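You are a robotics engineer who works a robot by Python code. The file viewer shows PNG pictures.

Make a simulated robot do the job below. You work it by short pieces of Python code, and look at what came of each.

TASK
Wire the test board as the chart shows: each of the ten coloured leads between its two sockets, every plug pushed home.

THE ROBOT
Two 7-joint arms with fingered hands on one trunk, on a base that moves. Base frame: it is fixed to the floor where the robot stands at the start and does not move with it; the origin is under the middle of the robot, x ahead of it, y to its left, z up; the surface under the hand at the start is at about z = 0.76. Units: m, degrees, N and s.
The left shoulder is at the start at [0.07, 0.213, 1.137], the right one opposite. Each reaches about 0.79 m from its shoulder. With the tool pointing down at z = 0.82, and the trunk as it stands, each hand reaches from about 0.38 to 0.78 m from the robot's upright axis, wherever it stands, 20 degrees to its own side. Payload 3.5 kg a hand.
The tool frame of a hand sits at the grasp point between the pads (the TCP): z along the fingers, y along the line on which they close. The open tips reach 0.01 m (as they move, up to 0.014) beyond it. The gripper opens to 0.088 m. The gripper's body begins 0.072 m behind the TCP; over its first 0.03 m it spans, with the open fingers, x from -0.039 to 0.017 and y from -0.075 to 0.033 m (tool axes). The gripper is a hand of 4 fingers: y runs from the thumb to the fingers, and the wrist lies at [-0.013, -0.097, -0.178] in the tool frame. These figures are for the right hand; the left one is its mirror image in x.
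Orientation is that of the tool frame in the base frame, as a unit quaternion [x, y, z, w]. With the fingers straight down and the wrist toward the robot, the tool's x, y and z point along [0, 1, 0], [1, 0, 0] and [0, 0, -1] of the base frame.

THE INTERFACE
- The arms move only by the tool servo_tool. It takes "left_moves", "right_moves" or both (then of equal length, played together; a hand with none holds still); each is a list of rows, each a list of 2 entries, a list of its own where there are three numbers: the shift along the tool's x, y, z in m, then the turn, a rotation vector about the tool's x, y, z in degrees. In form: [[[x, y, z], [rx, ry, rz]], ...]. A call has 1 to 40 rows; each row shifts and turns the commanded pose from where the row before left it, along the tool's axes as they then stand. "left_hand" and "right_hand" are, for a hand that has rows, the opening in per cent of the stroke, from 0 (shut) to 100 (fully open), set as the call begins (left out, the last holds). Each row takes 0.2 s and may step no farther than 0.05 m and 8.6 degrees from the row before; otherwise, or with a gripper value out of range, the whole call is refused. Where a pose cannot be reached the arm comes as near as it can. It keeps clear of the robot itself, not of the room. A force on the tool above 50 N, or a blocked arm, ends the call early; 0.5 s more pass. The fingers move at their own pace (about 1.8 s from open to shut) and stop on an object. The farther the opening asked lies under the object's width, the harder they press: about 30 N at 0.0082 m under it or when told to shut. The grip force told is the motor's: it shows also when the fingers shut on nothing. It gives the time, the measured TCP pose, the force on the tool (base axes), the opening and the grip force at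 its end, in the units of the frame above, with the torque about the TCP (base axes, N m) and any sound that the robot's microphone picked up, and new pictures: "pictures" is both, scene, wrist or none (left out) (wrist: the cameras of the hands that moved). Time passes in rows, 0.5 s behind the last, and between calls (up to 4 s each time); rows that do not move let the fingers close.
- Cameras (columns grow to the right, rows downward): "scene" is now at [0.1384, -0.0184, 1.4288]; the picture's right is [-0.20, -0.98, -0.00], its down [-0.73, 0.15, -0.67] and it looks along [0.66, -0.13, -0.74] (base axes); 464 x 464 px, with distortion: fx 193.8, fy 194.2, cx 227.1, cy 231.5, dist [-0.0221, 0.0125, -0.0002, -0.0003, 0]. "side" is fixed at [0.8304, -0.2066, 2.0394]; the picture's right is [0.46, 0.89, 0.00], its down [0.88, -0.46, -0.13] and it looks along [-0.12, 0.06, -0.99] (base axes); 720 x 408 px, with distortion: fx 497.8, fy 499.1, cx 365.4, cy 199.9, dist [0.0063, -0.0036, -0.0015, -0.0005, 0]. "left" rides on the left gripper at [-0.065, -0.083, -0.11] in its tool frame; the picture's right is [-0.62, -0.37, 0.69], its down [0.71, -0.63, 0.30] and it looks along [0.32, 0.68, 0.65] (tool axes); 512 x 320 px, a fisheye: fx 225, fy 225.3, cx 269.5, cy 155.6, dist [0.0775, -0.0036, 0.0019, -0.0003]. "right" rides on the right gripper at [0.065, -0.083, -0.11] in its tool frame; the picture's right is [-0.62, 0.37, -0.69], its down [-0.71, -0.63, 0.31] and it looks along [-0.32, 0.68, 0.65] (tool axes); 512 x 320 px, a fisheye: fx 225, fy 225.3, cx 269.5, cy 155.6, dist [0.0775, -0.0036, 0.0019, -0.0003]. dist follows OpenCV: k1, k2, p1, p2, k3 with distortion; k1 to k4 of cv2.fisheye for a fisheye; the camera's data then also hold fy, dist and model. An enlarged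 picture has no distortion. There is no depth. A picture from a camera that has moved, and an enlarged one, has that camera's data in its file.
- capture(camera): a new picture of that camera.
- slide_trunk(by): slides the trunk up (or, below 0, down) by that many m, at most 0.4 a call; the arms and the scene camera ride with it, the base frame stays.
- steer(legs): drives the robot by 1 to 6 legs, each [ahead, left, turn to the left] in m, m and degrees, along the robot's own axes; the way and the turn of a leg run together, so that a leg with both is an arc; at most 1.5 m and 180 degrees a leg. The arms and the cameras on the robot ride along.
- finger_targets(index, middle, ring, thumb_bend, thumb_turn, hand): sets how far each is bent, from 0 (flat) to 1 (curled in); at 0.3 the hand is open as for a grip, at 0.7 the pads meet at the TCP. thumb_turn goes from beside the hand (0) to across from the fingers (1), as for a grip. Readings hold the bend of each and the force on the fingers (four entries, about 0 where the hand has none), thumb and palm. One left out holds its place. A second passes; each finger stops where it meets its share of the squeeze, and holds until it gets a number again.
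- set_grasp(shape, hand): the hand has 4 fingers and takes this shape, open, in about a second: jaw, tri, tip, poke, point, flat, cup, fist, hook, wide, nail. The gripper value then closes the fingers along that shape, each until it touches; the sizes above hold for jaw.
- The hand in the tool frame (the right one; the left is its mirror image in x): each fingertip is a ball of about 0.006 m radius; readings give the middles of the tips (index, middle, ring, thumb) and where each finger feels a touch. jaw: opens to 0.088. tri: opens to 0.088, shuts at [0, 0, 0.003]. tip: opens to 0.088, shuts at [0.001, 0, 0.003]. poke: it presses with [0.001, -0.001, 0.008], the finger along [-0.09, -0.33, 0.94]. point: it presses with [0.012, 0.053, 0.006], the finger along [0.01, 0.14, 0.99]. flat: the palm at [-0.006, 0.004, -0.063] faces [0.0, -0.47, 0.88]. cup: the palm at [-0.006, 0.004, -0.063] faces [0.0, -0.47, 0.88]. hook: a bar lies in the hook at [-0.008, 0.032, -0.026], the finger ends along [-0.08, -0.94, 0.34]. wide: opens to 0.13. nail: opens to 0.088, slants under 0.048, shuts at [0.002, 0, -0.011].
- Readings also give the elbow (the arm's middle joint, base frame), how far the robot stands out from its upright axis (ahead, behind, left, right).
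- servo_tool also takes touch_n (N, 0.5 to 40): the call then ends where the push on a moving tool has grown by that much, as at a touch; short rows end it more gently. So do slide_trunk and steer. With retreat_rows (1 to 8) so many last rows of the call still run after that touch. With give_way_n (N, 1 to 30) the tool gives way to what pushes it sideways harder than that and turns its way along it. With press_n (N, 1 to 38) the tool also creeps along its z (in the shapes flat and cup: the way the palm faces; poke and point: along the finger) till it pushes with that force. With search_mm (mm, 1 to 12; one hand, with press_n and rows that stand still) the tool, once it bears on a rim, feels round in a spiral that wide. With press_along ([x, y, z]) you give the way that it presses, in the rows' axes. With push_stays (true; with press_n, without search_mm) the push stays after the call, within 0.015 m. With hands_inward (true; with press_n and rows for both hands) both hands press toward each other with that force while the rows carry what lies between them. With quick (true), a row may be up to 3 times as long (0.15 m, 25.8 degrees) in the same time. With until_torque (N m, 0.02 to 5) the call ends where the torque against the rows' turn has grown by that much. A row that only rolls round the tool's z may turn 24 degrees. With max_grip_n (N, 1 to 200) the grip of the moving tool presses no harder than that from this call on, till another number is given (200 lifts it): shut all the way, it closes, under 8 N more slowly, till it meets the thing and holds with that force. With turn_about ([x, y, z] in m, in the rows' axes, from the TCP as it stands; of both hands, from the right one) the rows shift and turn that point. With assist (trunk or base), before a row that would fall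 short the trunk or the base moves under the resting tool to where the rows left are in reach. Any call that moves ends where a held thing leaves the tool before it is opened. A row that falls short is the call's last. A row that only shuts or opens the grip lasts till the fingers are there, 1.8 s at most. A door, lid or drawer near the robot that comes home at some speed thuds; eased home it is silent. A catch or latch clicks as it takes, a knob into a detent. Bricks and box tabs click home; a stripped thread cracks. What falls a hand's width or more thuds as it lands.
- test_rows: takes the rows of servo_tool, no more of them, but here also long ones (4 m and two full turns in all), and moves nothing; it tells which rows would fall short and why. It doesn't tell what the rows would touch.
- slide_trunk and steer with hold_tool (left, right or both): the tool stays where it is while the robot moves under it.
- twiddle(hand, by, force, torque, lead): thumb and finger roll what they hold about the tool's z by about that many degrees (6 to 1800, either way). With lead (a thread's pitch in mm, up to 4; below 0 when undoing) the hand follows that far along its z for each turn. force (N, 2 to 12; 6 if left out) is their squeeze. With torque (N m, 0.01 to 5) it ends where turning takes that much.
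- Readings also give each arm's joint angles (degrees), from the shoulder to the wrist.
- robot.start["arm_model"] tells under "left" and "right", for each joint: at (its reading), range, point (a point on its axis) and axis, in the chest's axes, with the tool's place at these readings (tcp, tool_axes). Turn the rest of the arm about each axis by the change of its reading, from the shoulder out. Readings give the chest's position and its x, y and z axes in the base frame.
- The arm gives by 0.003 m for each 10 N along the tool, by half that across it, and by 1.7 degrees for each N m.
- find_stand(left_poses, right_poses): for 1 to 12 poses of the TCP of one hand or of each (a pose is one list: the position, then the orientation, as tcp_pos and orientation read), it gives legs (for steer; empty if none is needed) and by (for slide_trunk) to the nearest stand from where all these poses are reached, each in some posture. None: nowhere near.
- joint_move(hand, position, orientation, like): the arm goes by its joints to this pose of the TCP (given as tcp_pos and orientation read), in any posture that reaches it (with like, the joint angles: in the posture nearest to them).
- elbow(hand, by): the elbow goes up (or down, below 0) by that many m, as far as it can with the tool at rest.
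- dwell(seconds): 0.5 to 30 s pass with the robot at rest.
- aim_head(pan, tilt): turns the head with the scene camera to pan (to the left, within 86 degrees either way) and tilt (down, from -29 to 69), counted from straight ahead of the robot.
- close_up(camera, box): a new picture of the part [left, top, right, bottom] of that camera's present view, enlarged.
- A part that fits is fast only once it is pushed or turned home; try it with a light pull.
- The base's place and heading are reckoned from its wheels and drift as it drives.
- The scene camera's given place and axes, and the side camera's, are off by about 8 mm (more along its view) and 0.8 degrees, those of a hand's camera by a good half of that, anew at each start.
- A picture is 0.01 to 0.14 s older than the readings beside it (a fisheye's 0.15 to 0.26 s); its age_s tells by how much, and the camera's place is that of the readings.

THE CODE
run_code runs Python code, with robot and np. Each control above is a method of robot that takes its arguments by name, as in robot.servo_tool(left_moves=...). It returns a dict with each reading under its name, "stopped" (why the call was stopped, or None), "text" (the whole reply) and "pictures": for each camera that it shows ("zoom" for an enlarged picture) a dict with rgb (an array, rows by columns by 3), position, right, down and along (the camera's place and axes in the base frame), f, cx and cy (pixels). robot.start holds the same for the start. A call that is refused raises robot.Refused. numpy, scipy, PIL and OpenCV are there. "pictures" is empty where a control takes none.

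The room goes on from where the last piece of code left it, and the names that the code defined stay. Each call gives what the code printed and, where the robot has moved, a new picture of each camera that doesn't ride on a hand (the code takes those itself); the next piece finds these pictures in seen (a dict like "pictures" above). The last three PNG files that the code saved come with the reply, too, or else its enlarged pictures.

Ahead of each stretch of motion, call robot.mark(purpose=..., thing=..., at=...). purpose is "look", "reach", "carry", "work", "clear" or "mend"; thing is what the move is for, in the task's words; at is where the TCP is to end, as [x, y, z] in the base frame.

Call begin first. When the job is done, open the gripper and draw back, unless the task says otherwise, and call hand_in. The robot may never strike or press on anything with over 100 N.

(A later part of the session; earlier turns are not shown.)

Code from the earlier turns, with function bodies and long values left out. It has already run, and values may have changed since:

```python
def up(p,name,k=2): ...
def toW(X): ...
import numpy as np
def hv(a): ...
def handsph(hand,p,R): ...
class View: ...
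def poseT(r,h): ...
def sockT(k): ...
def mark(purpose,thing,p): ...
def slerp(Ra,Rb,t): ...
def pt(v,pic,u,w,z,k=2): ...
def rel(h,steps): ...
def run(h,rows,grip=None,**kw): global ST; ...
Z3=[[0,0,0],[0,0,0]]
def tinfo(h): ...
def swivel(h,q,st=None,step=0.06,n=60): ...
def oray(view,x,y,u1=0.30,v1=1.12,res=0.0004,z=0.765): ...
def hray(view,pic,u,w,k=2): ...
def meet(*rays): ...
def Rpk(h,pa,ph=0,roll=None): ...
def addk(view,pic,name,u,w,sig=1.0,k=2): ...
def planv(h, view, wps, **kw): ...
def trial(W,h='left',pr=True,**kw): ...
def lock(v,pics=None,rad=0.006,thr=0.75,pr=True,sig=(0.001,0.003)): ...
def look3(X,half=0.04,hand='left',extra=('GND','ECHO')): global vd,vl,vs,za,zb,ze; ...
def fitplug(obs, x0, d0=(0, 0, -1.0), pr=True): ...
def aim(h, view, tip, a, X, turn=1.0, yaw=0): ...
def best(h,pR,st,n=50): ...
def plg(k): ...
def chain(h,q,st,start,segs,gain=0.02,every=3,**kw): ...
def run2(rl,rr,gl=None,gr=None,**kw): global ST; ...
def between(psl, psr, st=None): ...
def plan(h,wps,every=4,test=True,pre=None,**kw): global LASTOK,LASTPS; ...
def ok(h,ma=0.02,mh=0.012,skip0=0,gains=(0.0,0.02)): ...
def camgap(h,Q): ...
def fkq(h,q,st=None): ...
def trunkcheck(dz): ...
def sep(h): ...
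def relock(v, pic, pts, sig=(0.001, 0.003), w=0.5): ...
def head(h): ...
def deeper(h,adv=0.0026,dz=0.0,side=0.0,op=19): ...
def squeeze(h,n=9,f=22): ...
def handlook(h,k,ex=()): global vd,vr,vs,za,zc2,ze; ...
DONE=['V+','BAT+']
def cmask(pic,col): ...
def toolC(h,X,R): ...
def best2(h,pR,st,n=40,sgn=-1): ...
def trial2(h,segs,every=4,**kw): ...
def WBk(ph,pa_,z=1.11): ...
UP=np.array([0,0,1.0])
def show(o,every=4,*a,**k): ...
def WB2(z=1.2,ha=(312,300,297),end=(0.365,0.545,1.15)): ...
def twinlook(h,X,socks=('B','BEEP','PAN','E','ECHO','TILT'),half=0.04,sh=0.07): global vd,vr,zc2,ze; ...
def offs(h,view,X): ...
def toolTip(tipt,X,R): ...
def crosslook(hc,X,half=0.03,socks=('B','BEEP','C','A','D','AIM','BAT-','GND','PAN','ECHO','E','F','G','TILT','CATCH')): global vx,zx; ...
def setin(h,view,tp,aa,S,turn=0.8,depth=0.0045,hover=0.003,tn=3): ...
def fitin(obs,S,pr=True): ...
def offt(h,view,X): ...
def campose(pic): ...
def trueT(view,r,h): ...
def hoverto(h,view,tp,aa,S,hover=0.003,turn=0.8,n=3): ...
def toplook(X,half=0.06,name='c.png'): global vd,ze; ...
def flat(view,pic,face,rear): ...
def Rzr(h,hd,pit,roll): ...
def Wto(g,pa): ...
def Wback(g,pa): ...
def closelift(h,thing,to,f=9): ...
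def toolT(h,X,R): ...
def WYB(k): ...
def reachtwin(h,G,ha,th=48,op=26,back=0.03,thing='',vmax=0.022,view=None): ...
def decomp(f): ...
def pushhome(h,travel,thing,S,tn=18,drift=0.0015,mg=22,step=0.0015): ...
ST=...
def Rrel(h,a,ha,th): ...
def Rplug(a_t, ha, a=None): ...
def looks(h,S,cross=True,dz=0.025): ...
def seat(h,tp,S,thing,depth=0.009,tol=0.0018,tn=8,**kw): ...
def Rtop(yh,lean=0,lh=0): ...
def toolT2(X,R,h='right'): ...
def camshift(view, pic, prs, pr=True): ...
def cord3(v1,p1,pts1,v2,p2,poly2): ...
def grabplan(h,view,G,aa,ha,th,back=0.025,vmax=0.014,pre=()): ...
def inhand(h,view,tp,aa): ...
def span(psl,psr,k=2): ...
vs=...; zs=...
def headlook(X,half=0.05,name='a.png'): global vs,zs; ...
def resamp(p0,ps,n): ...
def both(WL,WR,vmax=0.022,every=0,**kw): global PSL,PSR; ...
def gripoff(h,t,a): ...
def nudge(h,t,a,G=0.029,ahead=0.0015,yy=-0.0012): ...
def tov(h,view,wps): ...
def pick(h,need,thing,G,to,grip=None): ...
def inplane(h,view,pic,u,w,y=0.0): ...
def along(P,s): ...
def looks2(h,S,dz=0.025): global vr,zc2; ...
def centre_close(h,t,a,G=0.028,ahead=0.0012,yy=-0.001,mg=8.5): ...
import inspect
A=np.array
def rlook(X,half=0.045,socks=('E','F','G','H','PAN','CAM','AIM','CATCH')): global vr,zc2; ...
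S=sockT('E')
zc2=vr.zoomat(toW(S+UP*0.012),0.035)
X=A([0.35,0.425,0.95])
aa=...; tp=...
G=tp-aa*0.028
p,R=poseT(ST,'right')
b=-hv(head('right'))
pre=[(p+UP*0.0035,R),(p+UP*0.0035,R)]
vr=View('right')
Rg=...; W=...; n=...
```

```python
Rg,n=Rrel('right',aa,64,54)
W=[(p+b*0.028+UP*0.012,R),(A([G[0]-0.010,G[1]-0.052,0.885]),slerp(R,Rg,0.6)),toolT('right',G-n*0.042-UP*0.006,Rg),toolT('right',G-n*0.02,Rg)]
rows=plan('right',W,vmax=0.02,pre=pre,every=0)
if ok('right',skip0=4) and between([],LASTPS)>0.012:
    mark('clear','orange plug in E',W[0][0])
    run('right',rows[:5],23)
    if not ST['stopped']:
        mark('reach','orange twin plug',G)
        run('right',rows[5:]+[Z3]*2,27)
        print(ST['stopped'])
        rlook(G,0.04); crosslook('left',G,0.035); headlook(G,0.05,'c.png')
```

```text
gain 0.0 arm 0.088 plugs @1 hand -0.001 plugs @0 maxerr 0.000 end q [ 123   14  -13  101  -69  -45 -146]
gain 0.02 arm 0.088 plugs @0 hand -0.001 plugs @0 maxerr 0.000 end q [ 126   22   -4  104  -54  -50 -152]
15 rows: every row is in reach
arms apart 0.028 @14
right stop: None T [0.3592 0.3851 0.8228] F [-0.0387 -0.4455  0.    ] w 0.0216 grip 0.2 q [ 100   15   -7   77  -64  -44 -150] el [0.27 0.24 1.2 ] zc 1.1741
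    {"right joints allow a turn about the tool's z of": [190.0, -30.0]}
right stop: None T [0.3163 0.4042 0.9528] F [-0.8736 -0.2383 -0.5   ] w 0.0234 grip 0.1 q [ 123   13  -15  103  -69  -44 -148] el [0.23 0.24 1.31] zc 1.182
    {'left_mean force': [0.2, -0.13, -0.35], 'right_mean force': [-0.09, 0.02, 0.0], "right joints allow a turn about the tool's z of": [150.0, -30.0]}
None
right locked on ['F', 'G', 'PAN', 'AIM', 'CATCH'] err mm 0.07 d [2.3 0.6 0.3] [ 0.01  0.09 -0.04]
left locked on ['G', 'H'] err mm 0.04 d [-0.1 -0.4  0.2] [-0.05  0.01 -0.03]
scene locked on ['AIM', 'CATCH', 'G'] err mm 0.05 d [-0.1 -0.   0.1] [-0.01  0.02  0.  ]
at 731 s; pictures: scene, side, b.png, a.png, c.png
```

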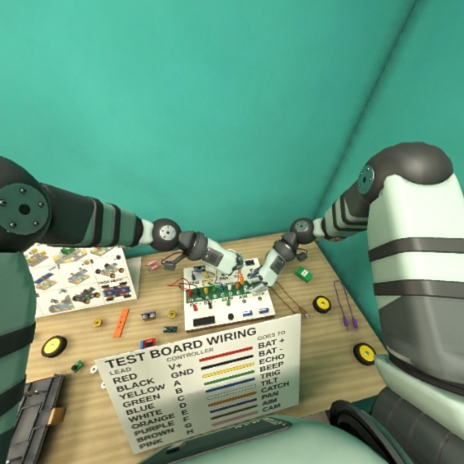

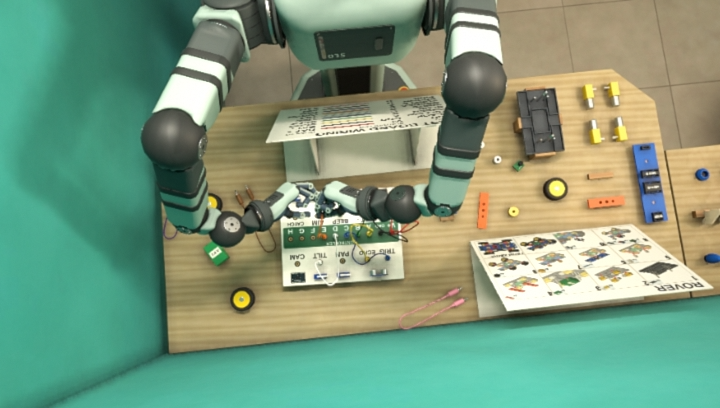

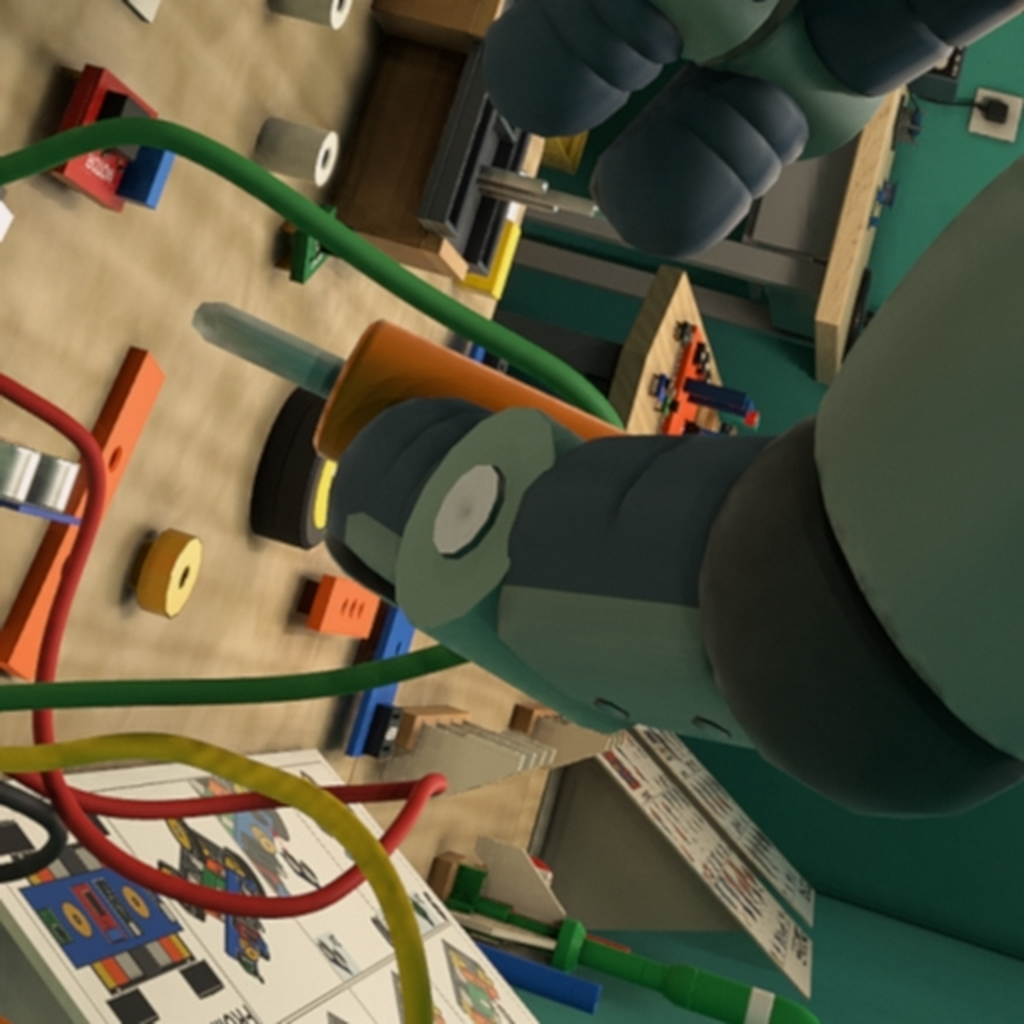

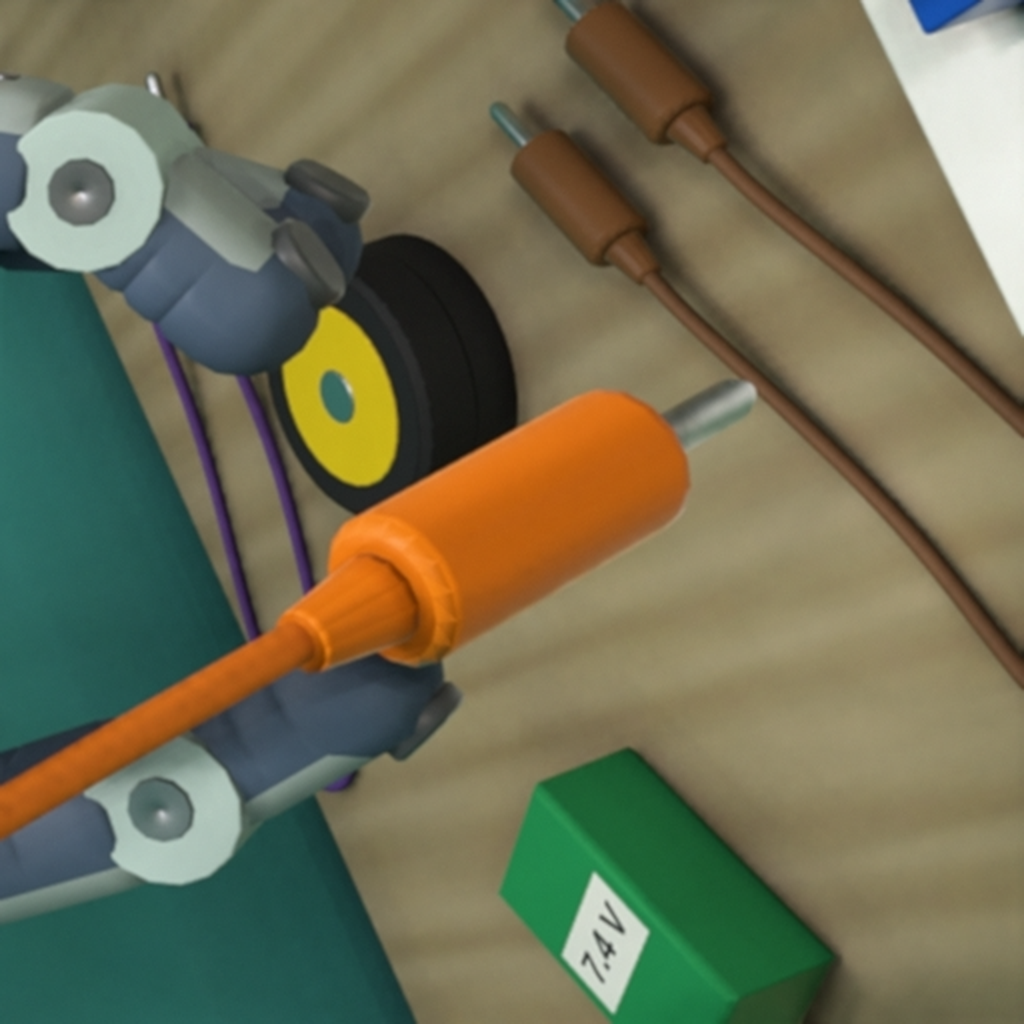

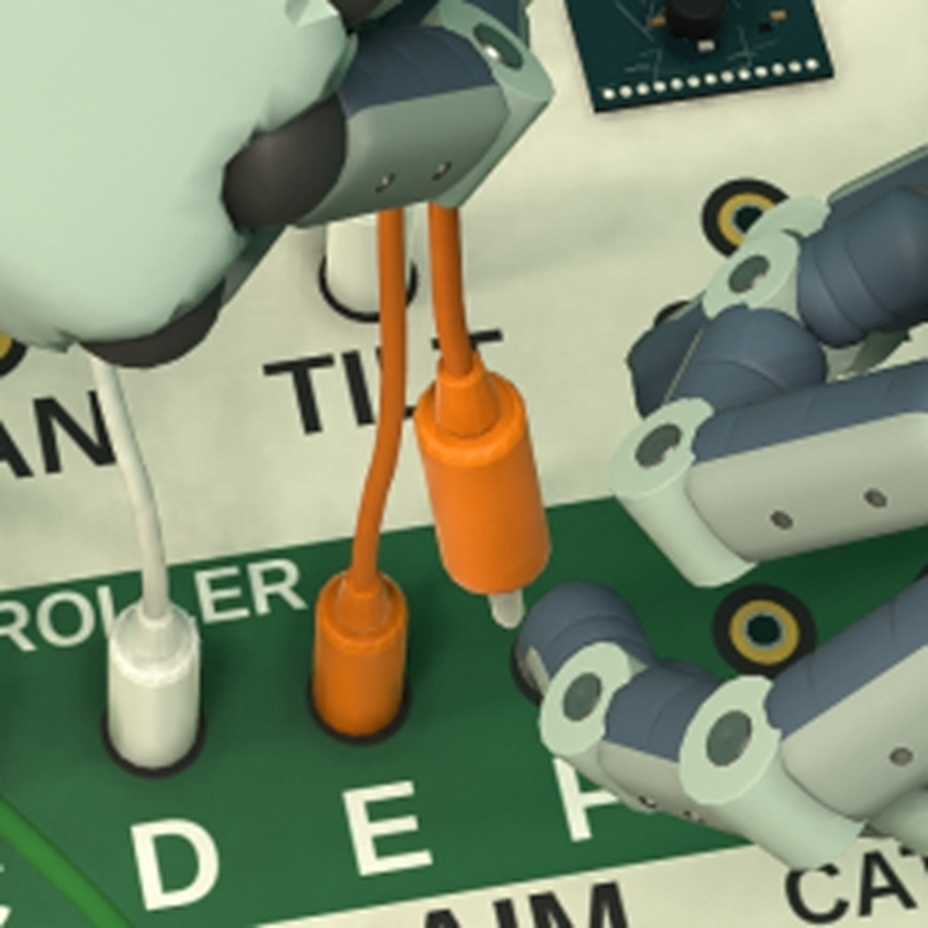

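```python
tp,aa=fitplug([(vr,zc2,'tip',194,315),(vr,zc2,'face',347,385),(vx,zx,'tip',754,390),(vx,zx,'rear',393,589),(vx,zx,'boot',308,640),(vs,zs,'tip',510,626),(vs,zs,'boot',460,368)],A([0.325,0.42,0.924]))
G=tp-aa*0.028
Rg,n=Rrel('right',aa,64,54)
rows=planv('right',vr,[toolT('right',G+n*0.0029,Rg)],every=0,vmax=0.01)
if ok('right') and between([],LASTPS)>0.008:
    run('right',rows+[Z3]*2)
    print(ST['stopped'])
    rlook(G,0.04); crosslook('left',G,0.035)
```

```text
plug tip [0.3254 0.4177 0.9225] dir [-0.137 -0.129 -0.982] tilt 10.9 heading -137 max res mm 0.49
gain 0.0 arm 0.156 chart @4 hand 0.063 gus @0 maxerr 0.000 end q [ 121   12  -11   99  -68  -42 -145]
gain 0.02 arm 0.160 chart @0 hand 0.063 gus @0 maxerr 0.000 end q [ 123   19   -2  102  -54  -47 -150]
5 rows: every row is in reach
arms apart 0.018 @4
right stop: None T [0.3291 0.421  0.9494] F [ 1.0751 -0.5423  0.7   ] w 0.0234 grip 0.0 q [ 121   12  -11   99  -69  -43 -146] el [0.24 0.25 1.31] zc 1.182
    {'left_mean force': [0.05, -0.43, 0.77], 'right_mean force': [0.35, 0.03, -0.48], "right joints allow a turn about the tool's z of": [160.0, -30.0]}
None
right locked on ['F', 'G', 'PAN', 'AIM', 'CATCH'] err mm 0.07 d [ 2.6  1.5 -0.5] [ 0.05  0.09 -0.03]
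left locked on ['G', 'H'] err mm 0.04 d [-0.1 -0.6  0.3] [-0.07  0.01 -0.03]
at 733 s; pictures: scene, side, b.png, a.png
```

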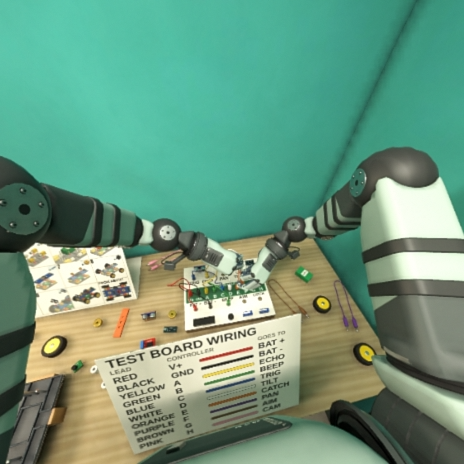

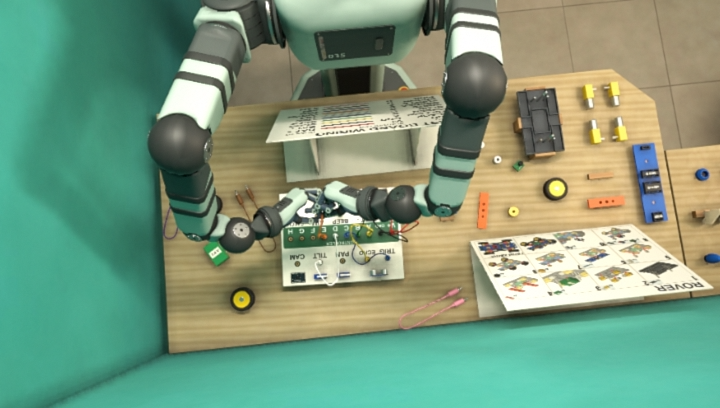

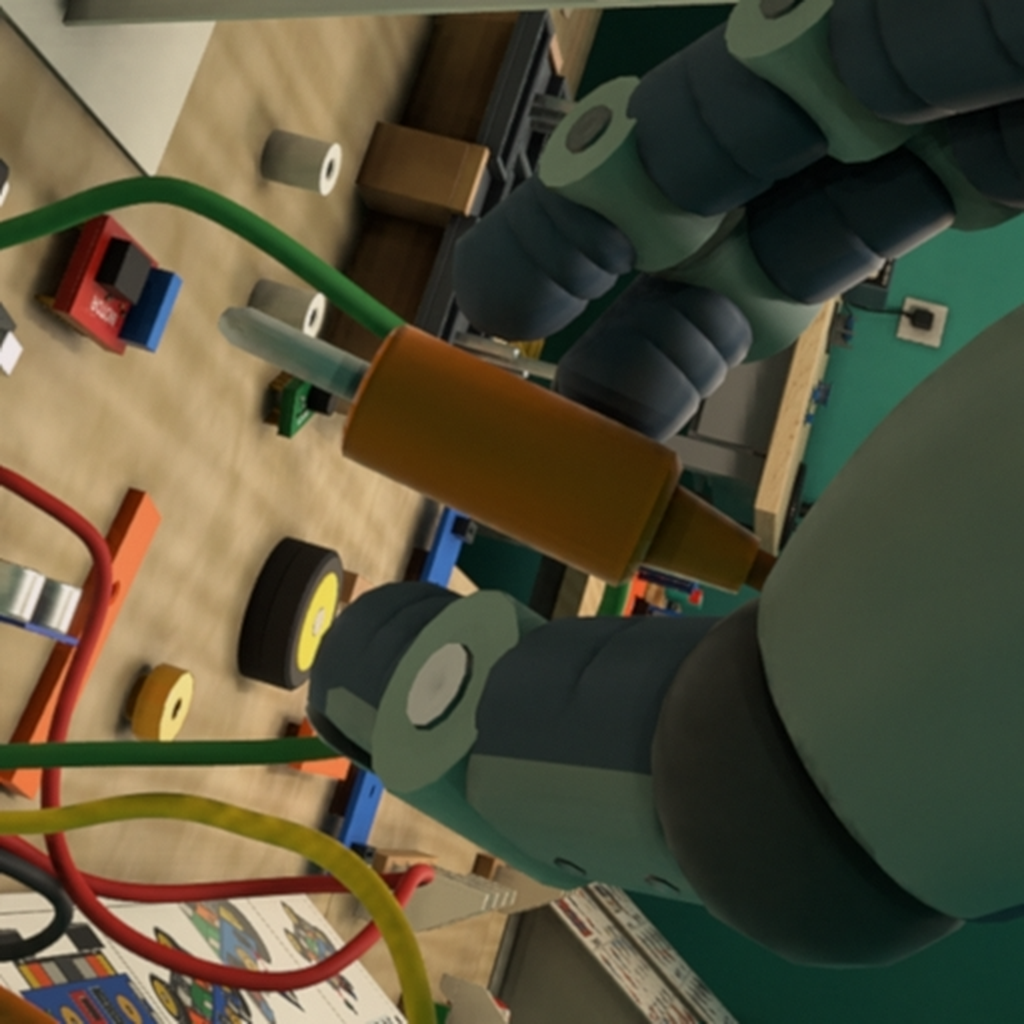

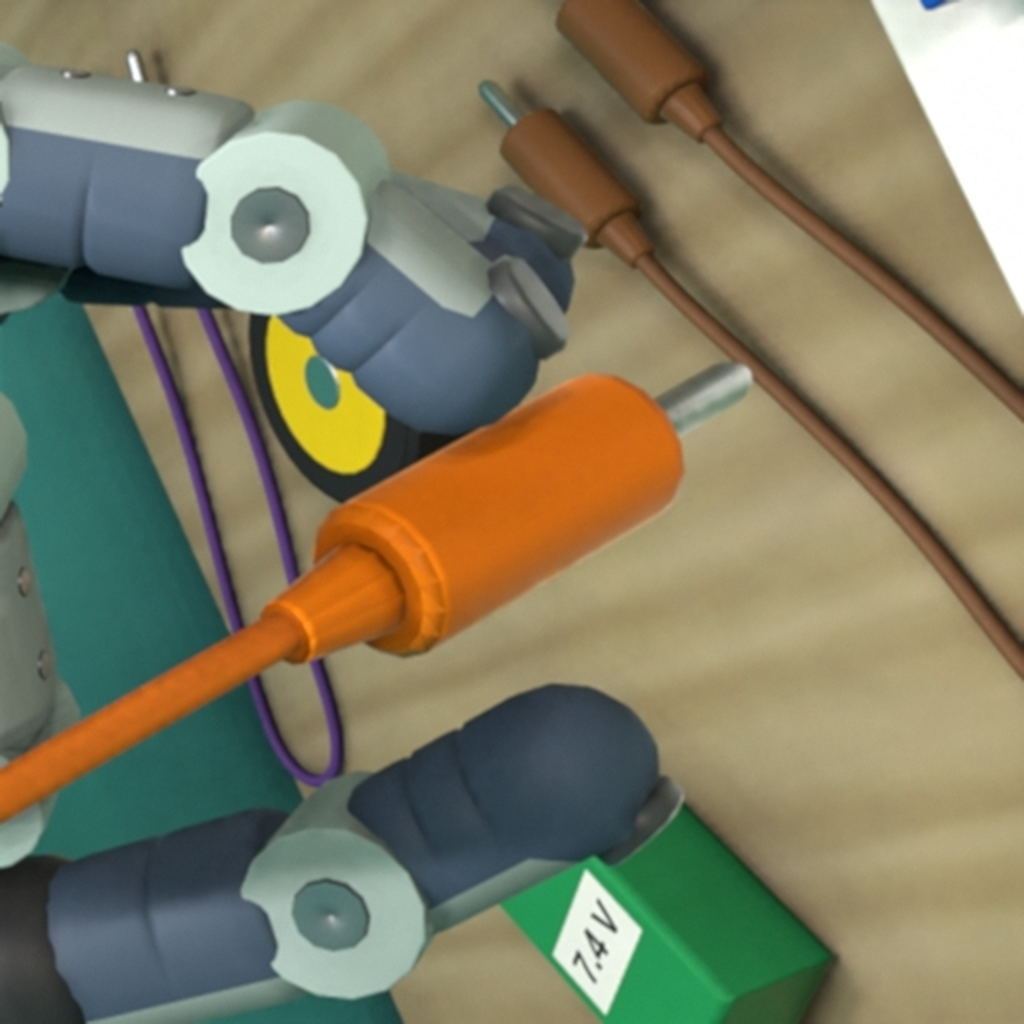

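```python
tp,aa=fitplug([(vr,zc2,'tip',220,318),(vr,zc2,'face',374,389),(vr,zc2,'rear',650,519),(vr,zc2,'boot',751,567),(vx,zx,'tip',750,373),(vx,zx,'rear',380,578),(vx,zx,'boot',292,630)],A([0.325,0.42,0.924]))
t,a,Rt=inhand('right',vr,tp,aa)
s_,f_,y_=gripoff('right',t,a)
```

```text
plug tip [0.3253 0.4183 0.9228] dir [-0.138 -0.124 -0.983] tilt 10.7 heading -138 max res mm 0.73
in tool [0.0229 0.0024 0.0156] [0.8082 0.0026 0.5889] th 53.9
along 26.4 mm; tripod is ahead of the axis by 3.6, toward the fingers by -2.6
at 733 s; pictures: none, as the robot has not moved
```

```python
run('right',nudge('right',t,a,0.028,0.003,-0.0003)+[Z3])
run('right',[Z3]*7,0,max_grip_n=8.5); tinfo('right')
rlook(G,0.04); crosslook('left',G,0.035)
```

```text
along 26.4 mm; tripod is ahead of the axis by 3.6, toward the fingers by -2.6
right stop: None T [0.3273 0.42   0.9513] F [-0.4474 -0.4998  0.3   ] w 0.0234 grip 0.1 q [ 122   12  -12  100  -69  -42 -146] el [0.24 0.25 1.31] zc 1.182
    {"right joints allow a turn about the tool's z of": [160.0, -30.0]}
right stop: None T [0.3277 0.42   0.9514] F [0.5579 0.2209 0.5   ] w 0.0059 grip 8.5 q [ 122   12  -12  100  -69  -42 -146] el [0.24 0.25 1.31] zc 1.182
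    {'left_mean force': [-0.11, -0.22, -0.26], 'right_mean force': [0.05, 0.01, 0.12], 'right_touch': [[0.0059, 0.0041, 0.0051], [-0.0074, 0.0055, 0.0024], None, [0.0004, -0.0064, 0.0025]], "right joints allow a turn about the tool's z of": [160.0, -30.0]}
  pinch [0.329  0.4225 0.9485] ff [3.8, 3.3, 0.0, 0.1, 7.9, 0.1] tips [0.009, 0.0072, 0.0044] [0.0, -0.0096, 0.0018] touch [[0.0059, 0.0041, 0.0051], [-0.0074, 0.0055, 0.0024], None, [0.0004, -0.0064, 0.0025]] depth [0.0075, -0.0038, None, 0.0025]
right locked on ['F', 'G', 'PAN', 'AIM', 'CATCH'] err mm 0.09 d [2.1 0.5 0.1] [-0.01  0.1  -0.13]
left locked on ['G', 'H'] err mm 0.04 d [-0.2 -0.4  0.2] [-0.06  0.02 -0.04]
at 736 s; pictures: scene, side, b.png, a.png
```

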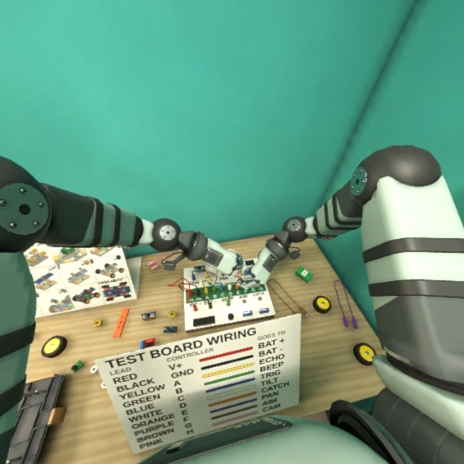

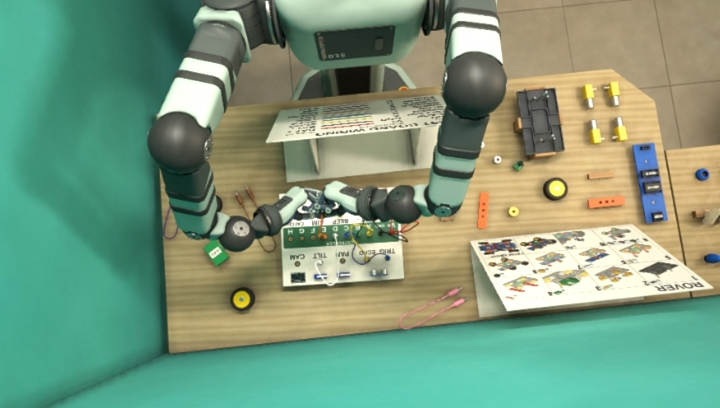

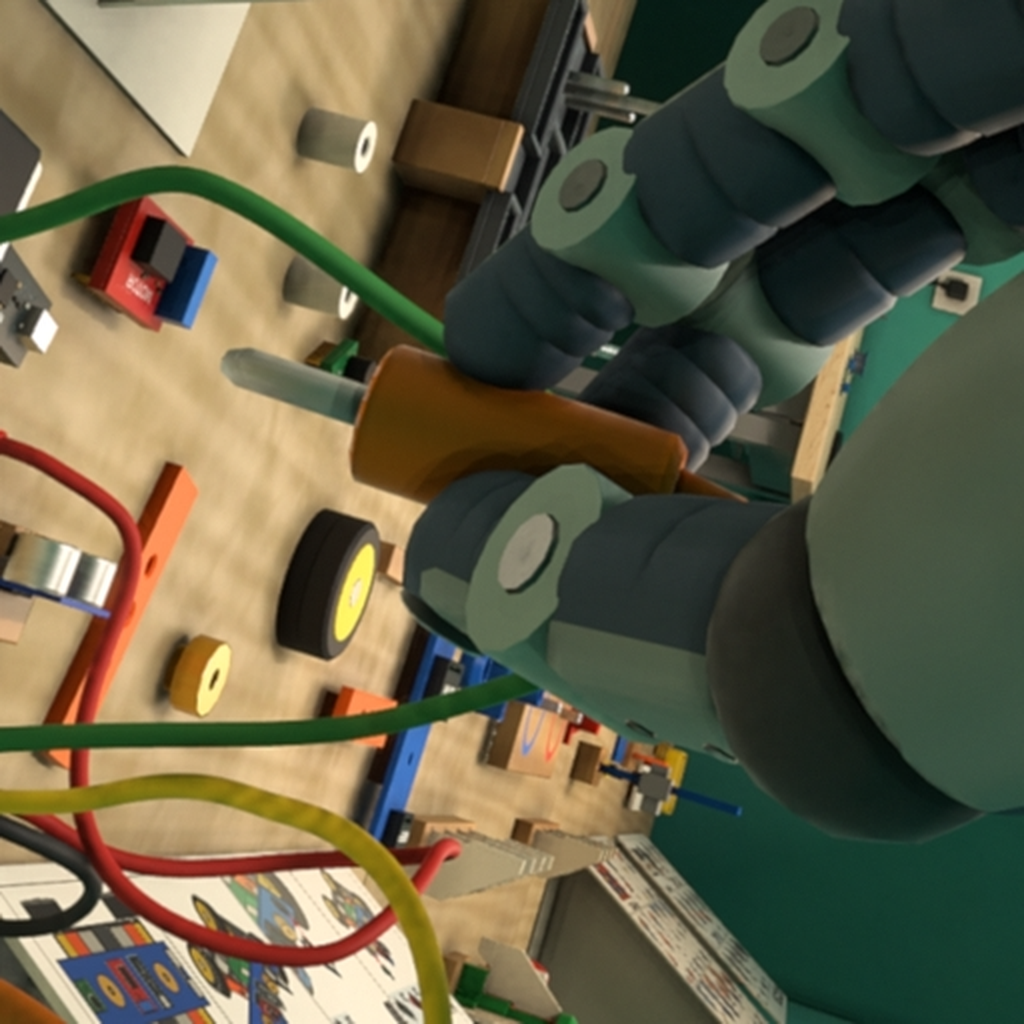

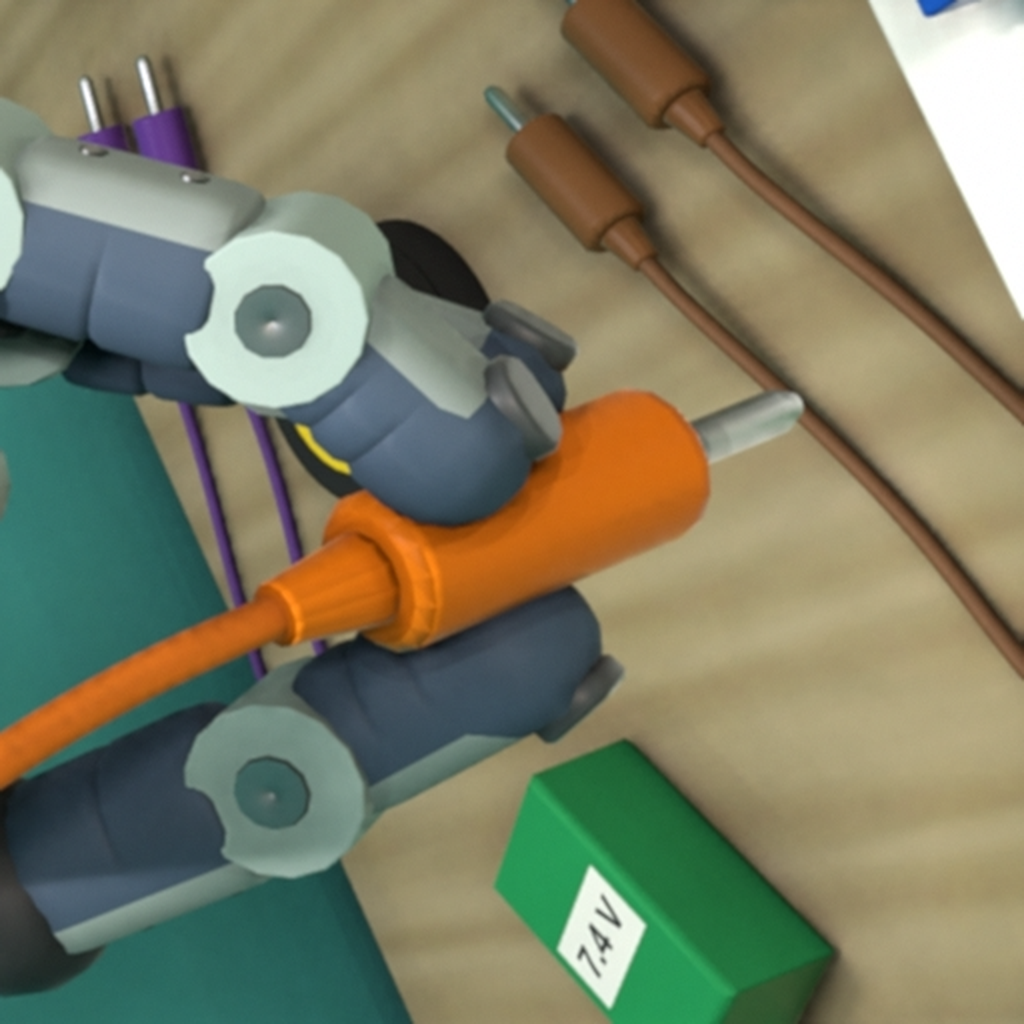

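```python
tp,aa=fitplug([(vr,zc2,'tip',222,362),(vr,zc2,'face',378,412),(vx,zx,'tip',802,401),(vx,zx,'rear',380,572),(vx,zx,'boot',281,611)],A([0.325,0.42,0.924]))
tR,aR,Rt=inhand('right',vr,tp,aa); gripoff('right',tR,aR)
S=sockT('CATCH'); print(S)
Rp=Rplug(aR,66)
WR=tov('right',vr,[toolTip(tR,A([0.322,0.385,0.895]),slerp(Rt,Rp,0.6)),toolTip(tR,S+A([0,0.002,0.04]),Rp),toolTip(tR,S+UP*0.009,Rp)])
rows=plan('right',WR,vmax=0.018); good=ok('right')
```

```text
plug tip [0.3287 0.4214 0.9223] dir [-0.028 -0.04  -0.999] tilt 2.8 heading -125 max res mm 0.43
in tool [ 0.0207 -0.0022  0.0209] [ 0.7269 -0.06    0.6841] th 46.8
along 27.7 mm; tripod is ahead of the axis by 1.5, toward the fingers by 0.2
[0.3221 0.3489 0.7975]
gain 0.0 arm 0.117 chart @10 hand 0.019 partsN @10 maxerr 0.000 end q [  99   23  -11   82  -70  -45 -155]
   0 [0.327 0.417 0.95 ] q [ 121   14   -9  100  -66  -44 -147] e 0.000 arm 0.157 chart hand 0.069 gus self 0.08
   4 [0.321 0.371 0.911] q [ 116   23   -9   97  -60  -48 -157] e 0.000 arm 0.150 chart hand 0.077 gus self 0.11
   8 [0.321 0.347 0.852] q [ 103   26   -8   86  -64  -48 -159] e 0.000 arm 0.129 wallR hand 0.035 partsN self 0.11
   10 [0.321 0.347 0.836] q [ 100   26   -7   83  -64  -47 -158] e 0.000 arm 0.122 chart hand 0.019 partsN self 0.11
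gain 0.02 arm 0.122 chart @10 hand 0.019 partsN @10 maxerr 0.000 end q [ 100   26   -7   83  -64  -47 -158]
11 rows: every row is in reach
at 736 s; pictures: scene, side
```

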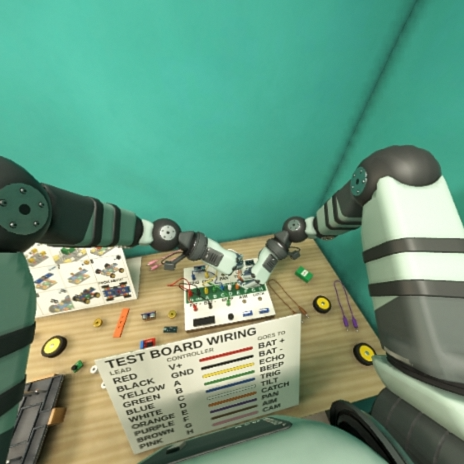

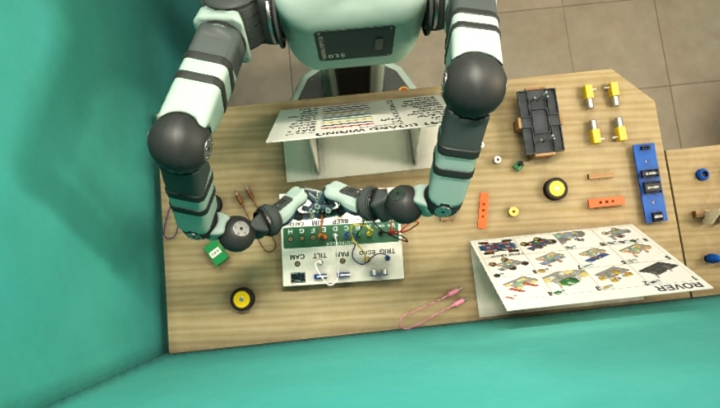

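```python
headlook(A([0.29,0.36,0.81]),0.06,'a.png'); toplook(A([0.29,0.36,0.81]),0.05,'c.png')
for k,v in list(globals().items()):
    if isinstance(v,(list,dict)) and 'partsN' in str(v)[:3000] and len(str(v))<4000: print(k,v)
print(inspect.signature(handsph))
for ha in (66,75,85):
    Rp=Rplug(aR,ha); p_,R_=toolTip(tR,S-UP*0.0155,Rp)
    X,r=handsph('right',p_[None],R_[None]); X=X[0]
    o=np.argsort(X[:,2]-r)[:12]
    print(ha); print(np.round(np.c_[X[o],r[o],X[o,2]-r[o]-0.7975],3))
```

```text
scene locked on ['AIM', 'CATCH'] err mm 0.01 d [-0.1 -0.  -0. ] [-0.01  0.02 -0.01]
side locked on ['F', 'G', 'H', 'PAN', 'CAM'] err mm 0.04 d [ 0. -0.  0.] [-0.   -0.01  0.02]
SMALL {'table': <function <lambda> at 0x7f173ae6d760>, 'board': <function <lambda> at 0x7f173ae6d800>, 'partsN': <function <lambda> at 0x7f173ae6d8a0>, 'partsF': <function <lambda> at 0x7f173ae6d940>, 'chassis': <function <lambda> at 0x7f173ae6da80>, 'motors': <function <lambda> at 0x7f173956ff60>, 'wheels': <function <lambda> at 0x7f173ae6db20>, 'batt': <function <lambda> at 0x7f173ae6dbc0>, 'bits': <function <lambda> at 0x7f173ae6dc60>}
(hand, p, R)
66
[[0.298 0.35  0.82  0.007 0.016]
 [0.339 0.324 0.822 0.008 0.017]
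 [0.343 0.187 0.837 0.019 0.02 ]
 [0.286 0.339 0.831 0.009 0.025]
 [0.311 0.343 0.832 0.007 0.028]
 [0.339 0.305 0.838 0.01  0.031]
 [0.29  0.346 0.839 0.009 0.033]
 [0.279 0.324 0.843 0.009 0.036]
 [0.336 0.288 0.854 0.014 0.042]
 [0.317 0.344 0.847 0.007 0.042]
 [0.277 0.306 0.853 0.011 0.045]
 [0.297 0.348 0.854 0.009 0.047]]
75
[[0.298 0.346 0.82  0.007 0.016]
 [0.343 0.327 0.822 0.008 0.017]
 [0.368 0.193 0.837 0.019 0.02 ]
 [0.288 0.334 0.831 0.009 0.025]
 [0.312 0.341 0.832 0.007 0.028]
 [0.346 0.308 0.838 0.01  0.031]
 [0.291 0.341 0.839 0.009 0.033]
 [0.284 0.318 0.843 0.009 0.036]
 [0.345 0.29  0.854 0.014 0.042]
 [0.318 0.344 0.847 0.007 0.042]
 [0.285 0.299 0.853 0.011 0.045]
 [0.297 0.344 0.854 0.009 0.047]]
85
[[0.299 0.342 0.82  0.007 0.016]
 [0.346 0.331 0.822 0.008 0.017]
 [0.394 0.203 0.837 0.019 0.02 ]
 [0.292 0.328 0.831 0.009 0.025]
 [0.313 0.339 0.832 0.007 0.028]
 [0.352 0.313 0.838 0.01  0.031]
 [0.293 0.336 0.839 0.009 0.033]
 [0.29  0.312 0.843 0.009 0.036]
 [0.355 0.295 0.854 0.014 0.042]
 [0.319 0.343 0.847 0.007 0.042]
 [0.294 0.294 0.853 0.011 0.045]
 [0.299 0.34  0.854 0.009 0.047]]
at 736 s; pictures: a.png, c.png
```

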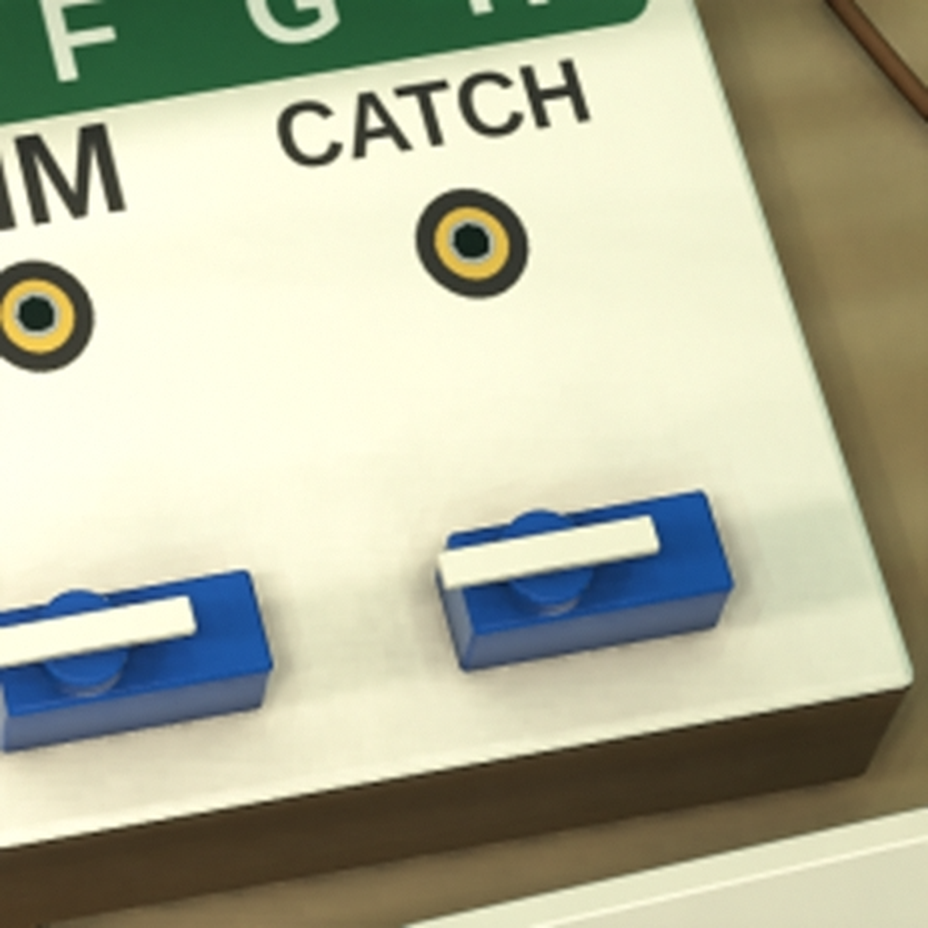

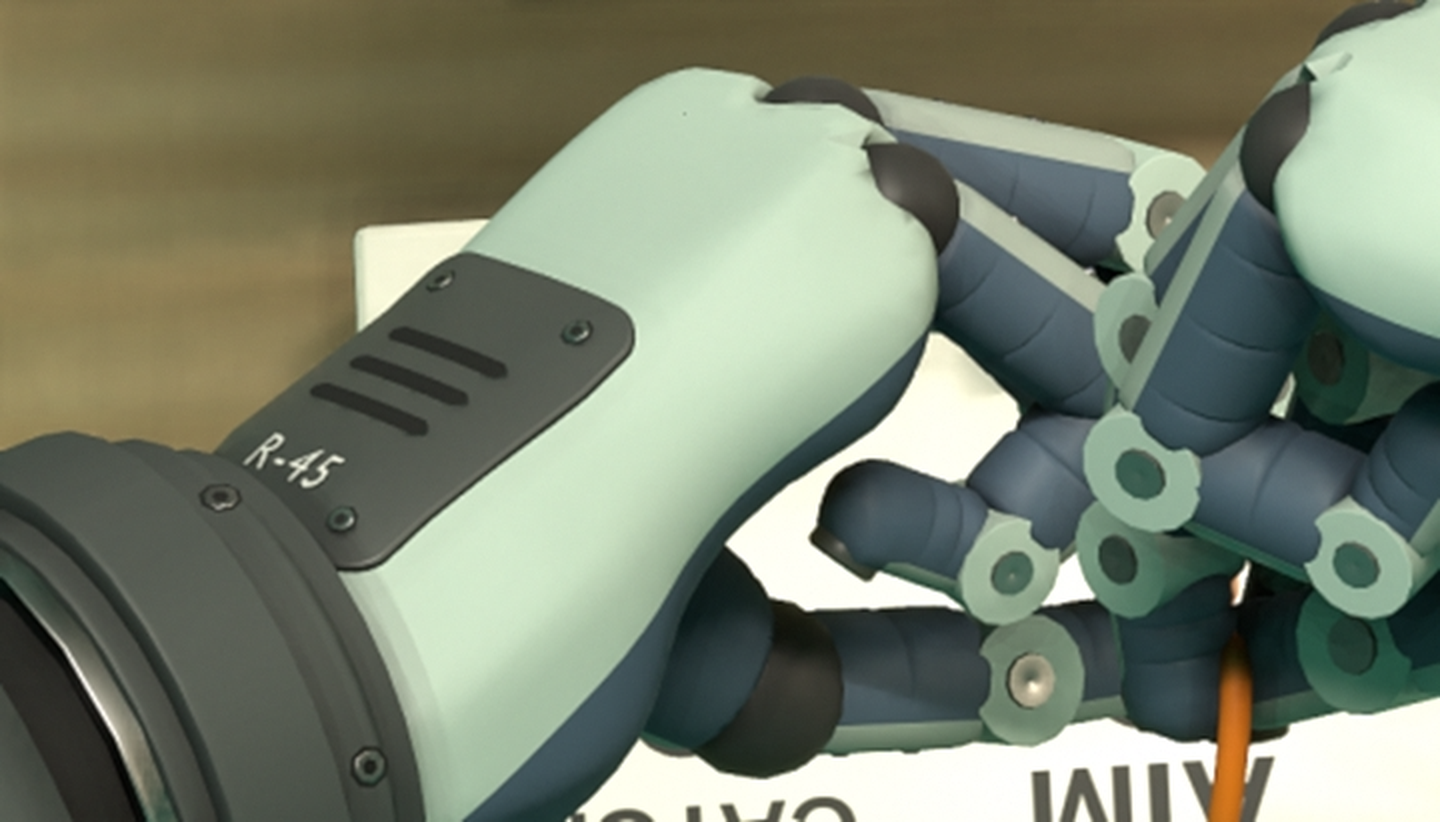

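```python
b0=pt(vs,zs,463,668,0.7975); b1=pt(vs,zs,718,626,0.7975); print(b0,b1)
for z in (0.815,0.8175,0.82,0.8225):
    print(z,pt(vs,zs,473,633,z),pt(vs,zs,733,588,z),pt(vs,zs,703,491,z),pt(vs,zs,447,535,z))
for z in (0.824,0.827): print('horn',pt(vs,zs,438,556,z),pt(vs,zs,653,516,z),pt(vs,zs,660,548,z))
```

```text
[0.2723 0.3659 0.7975] [0.2708 0.3345 0.7975]
0.815 [0.2705 0.3676 0.815 ] [0.2694 0.3361 0.815 ] [0.2808 0.3357 0.815 ] [0.2819 0.3671 0.815 ]
0.8175 [0.2698 0.3681 0.8175] [0.2686 0.3368 0.8175] [0.28   0.3364 0.8175] [0.2811 0.3676 0.8175]
0.82 [0.269  0.3687 0.82  ] [0.2678 0.3375 0.82  ] [0.2792 0.3371 0.82  ] [0.2803 0.3682 0.82  ]
0.8225 [0.2682 0.3693 0.8225] [0.2671 0.3382 0.8225] [0.2784 0.3378 0.8225] [0.2795 0.3688 0.8225]
horn [0.2769 0.3709 0.824 ] [0.2763 0.3449 0.824 ] [0.2726 0.3454 0.824 ]
horn [0.276  0.3716 0.827 ] [0.2754 0.3458 0.827 ] [0.2717 0.3462 0.827 ]
at 736 s; pictures: none, as the robot has not moved
```

```python
Rp=Rplug(aR,75)
WR=tov('right',vr,[toolTip(tR,A([0.322,0.385,0.895]),slerp(Rt,Rp,0.6)),toolTip(tR,S+A([0,0.002,0.04]),Rp),toolTip(tR,S+UP*0.009,Rp)])
rows=plan('right',WR,vmax=0.018,every=0); good=ok('right')
if good:
    b=-hv(304)
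    mark('clear','orange cord',poseT(ST,'left')[0]+b*0.048)
    run('left',[Z3]*2+rel('left',[b*0.012,b*0.018,b*0.018]),30)
    print(ST['stopped'])
    if not ST['stopped']:
        mark('carry','orange plug to CATCH',WR[-1][0])
        run('right',rows+[Z3]*2); print(ST['stopped']); tinfo('right')
        rlook(S+UP*0.025,0.04); crosslook('left',S+UP*0.02,0.035); headlook(S+UP*0.06,0.09,'c.png')
```

```text
gain 0.0 arm 0.109 chart @10 hand 0.019 partsN @10 maxerr 0.000 end q [  96   23   -7   74  -72  -54 -153]
gain 0.02 arm 0.114 chart @10 hand 0.019 partsN @10 maxerr 0.000 end q [  97   25   -4   76  -65  -56 -158]
11 rows: every row is in reach
left stop: None T [0.3179 0.4739 1.025 ] F [ 0.7787 -0.337  -0.3   ] w 0.0257 grip 0.1 q [ 137   -7    4  113  -64  -14 -132] el [0.2  0.71 1.38] zc 1.182
    {'right_touch': [[0.0055, 0.0035, 0.0051], [-0.0061, 0.0047, 0.0018], None, [0.0009, -0.0059, 0.0036]], "left joints allow a turn about the tool's z of": [20.0, -120.0]}
None
right stop: None T [0.3204 0.3478 0.8373] F [ 0.7787 -0.337  -0.5   ] w 0.0059 grip 8.2 q [  98   23   -7   77  -70  -54 -155] el [0.25 0.2  1.19] zc 1.1817
    {'left_mean force': [-0.08, -0.49, 0.61], 'right_mean force': [-0.24, -0.07, 0.46], 'right_touch': [[0.0057, 0.0042, 0.0051], [-0.0062, 0.0044, 0.0017], None, [-0.0002, -0.0065, 0.0026]], "right joints allow a turn about the tool's z of": [360.0, -20.0]}
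None
  pinch [0.3214 0.3505 0.8345] ff [3.5, 4.0, 0.0, 0.0, 7.7, 0.0] tips [0.0077, 0.0071, 0.0031] [0.0, -0.0096, 0.0018] touch [[0.0057, 0.0042, 0.0051], [-0.0062, 0.0044, 0.0017], None, [-0.0002, -0.0065, 0.0026]] depth [0.0074, -0.0036, None, 0.0021]
right locked on ['G', 'H', 'CATCH'] err mm 0.04 d [-0.1  0.7  0.6] [ 0.04  0.14 -0.05]
left locked on ['PAN', 'CATCH'] err mm 0.05 d [-0.7 -2.  -0.1] [-0.18  0.06 -0.03]
scene locked on ['G', 'H', 'AIM', 'F'] err mm 0.08 d [-0.1 -0.   0.1] [-0.01  0.01 -0.01]
at 741 s; pictures: scene, side, b.png, a.png, c.png
```

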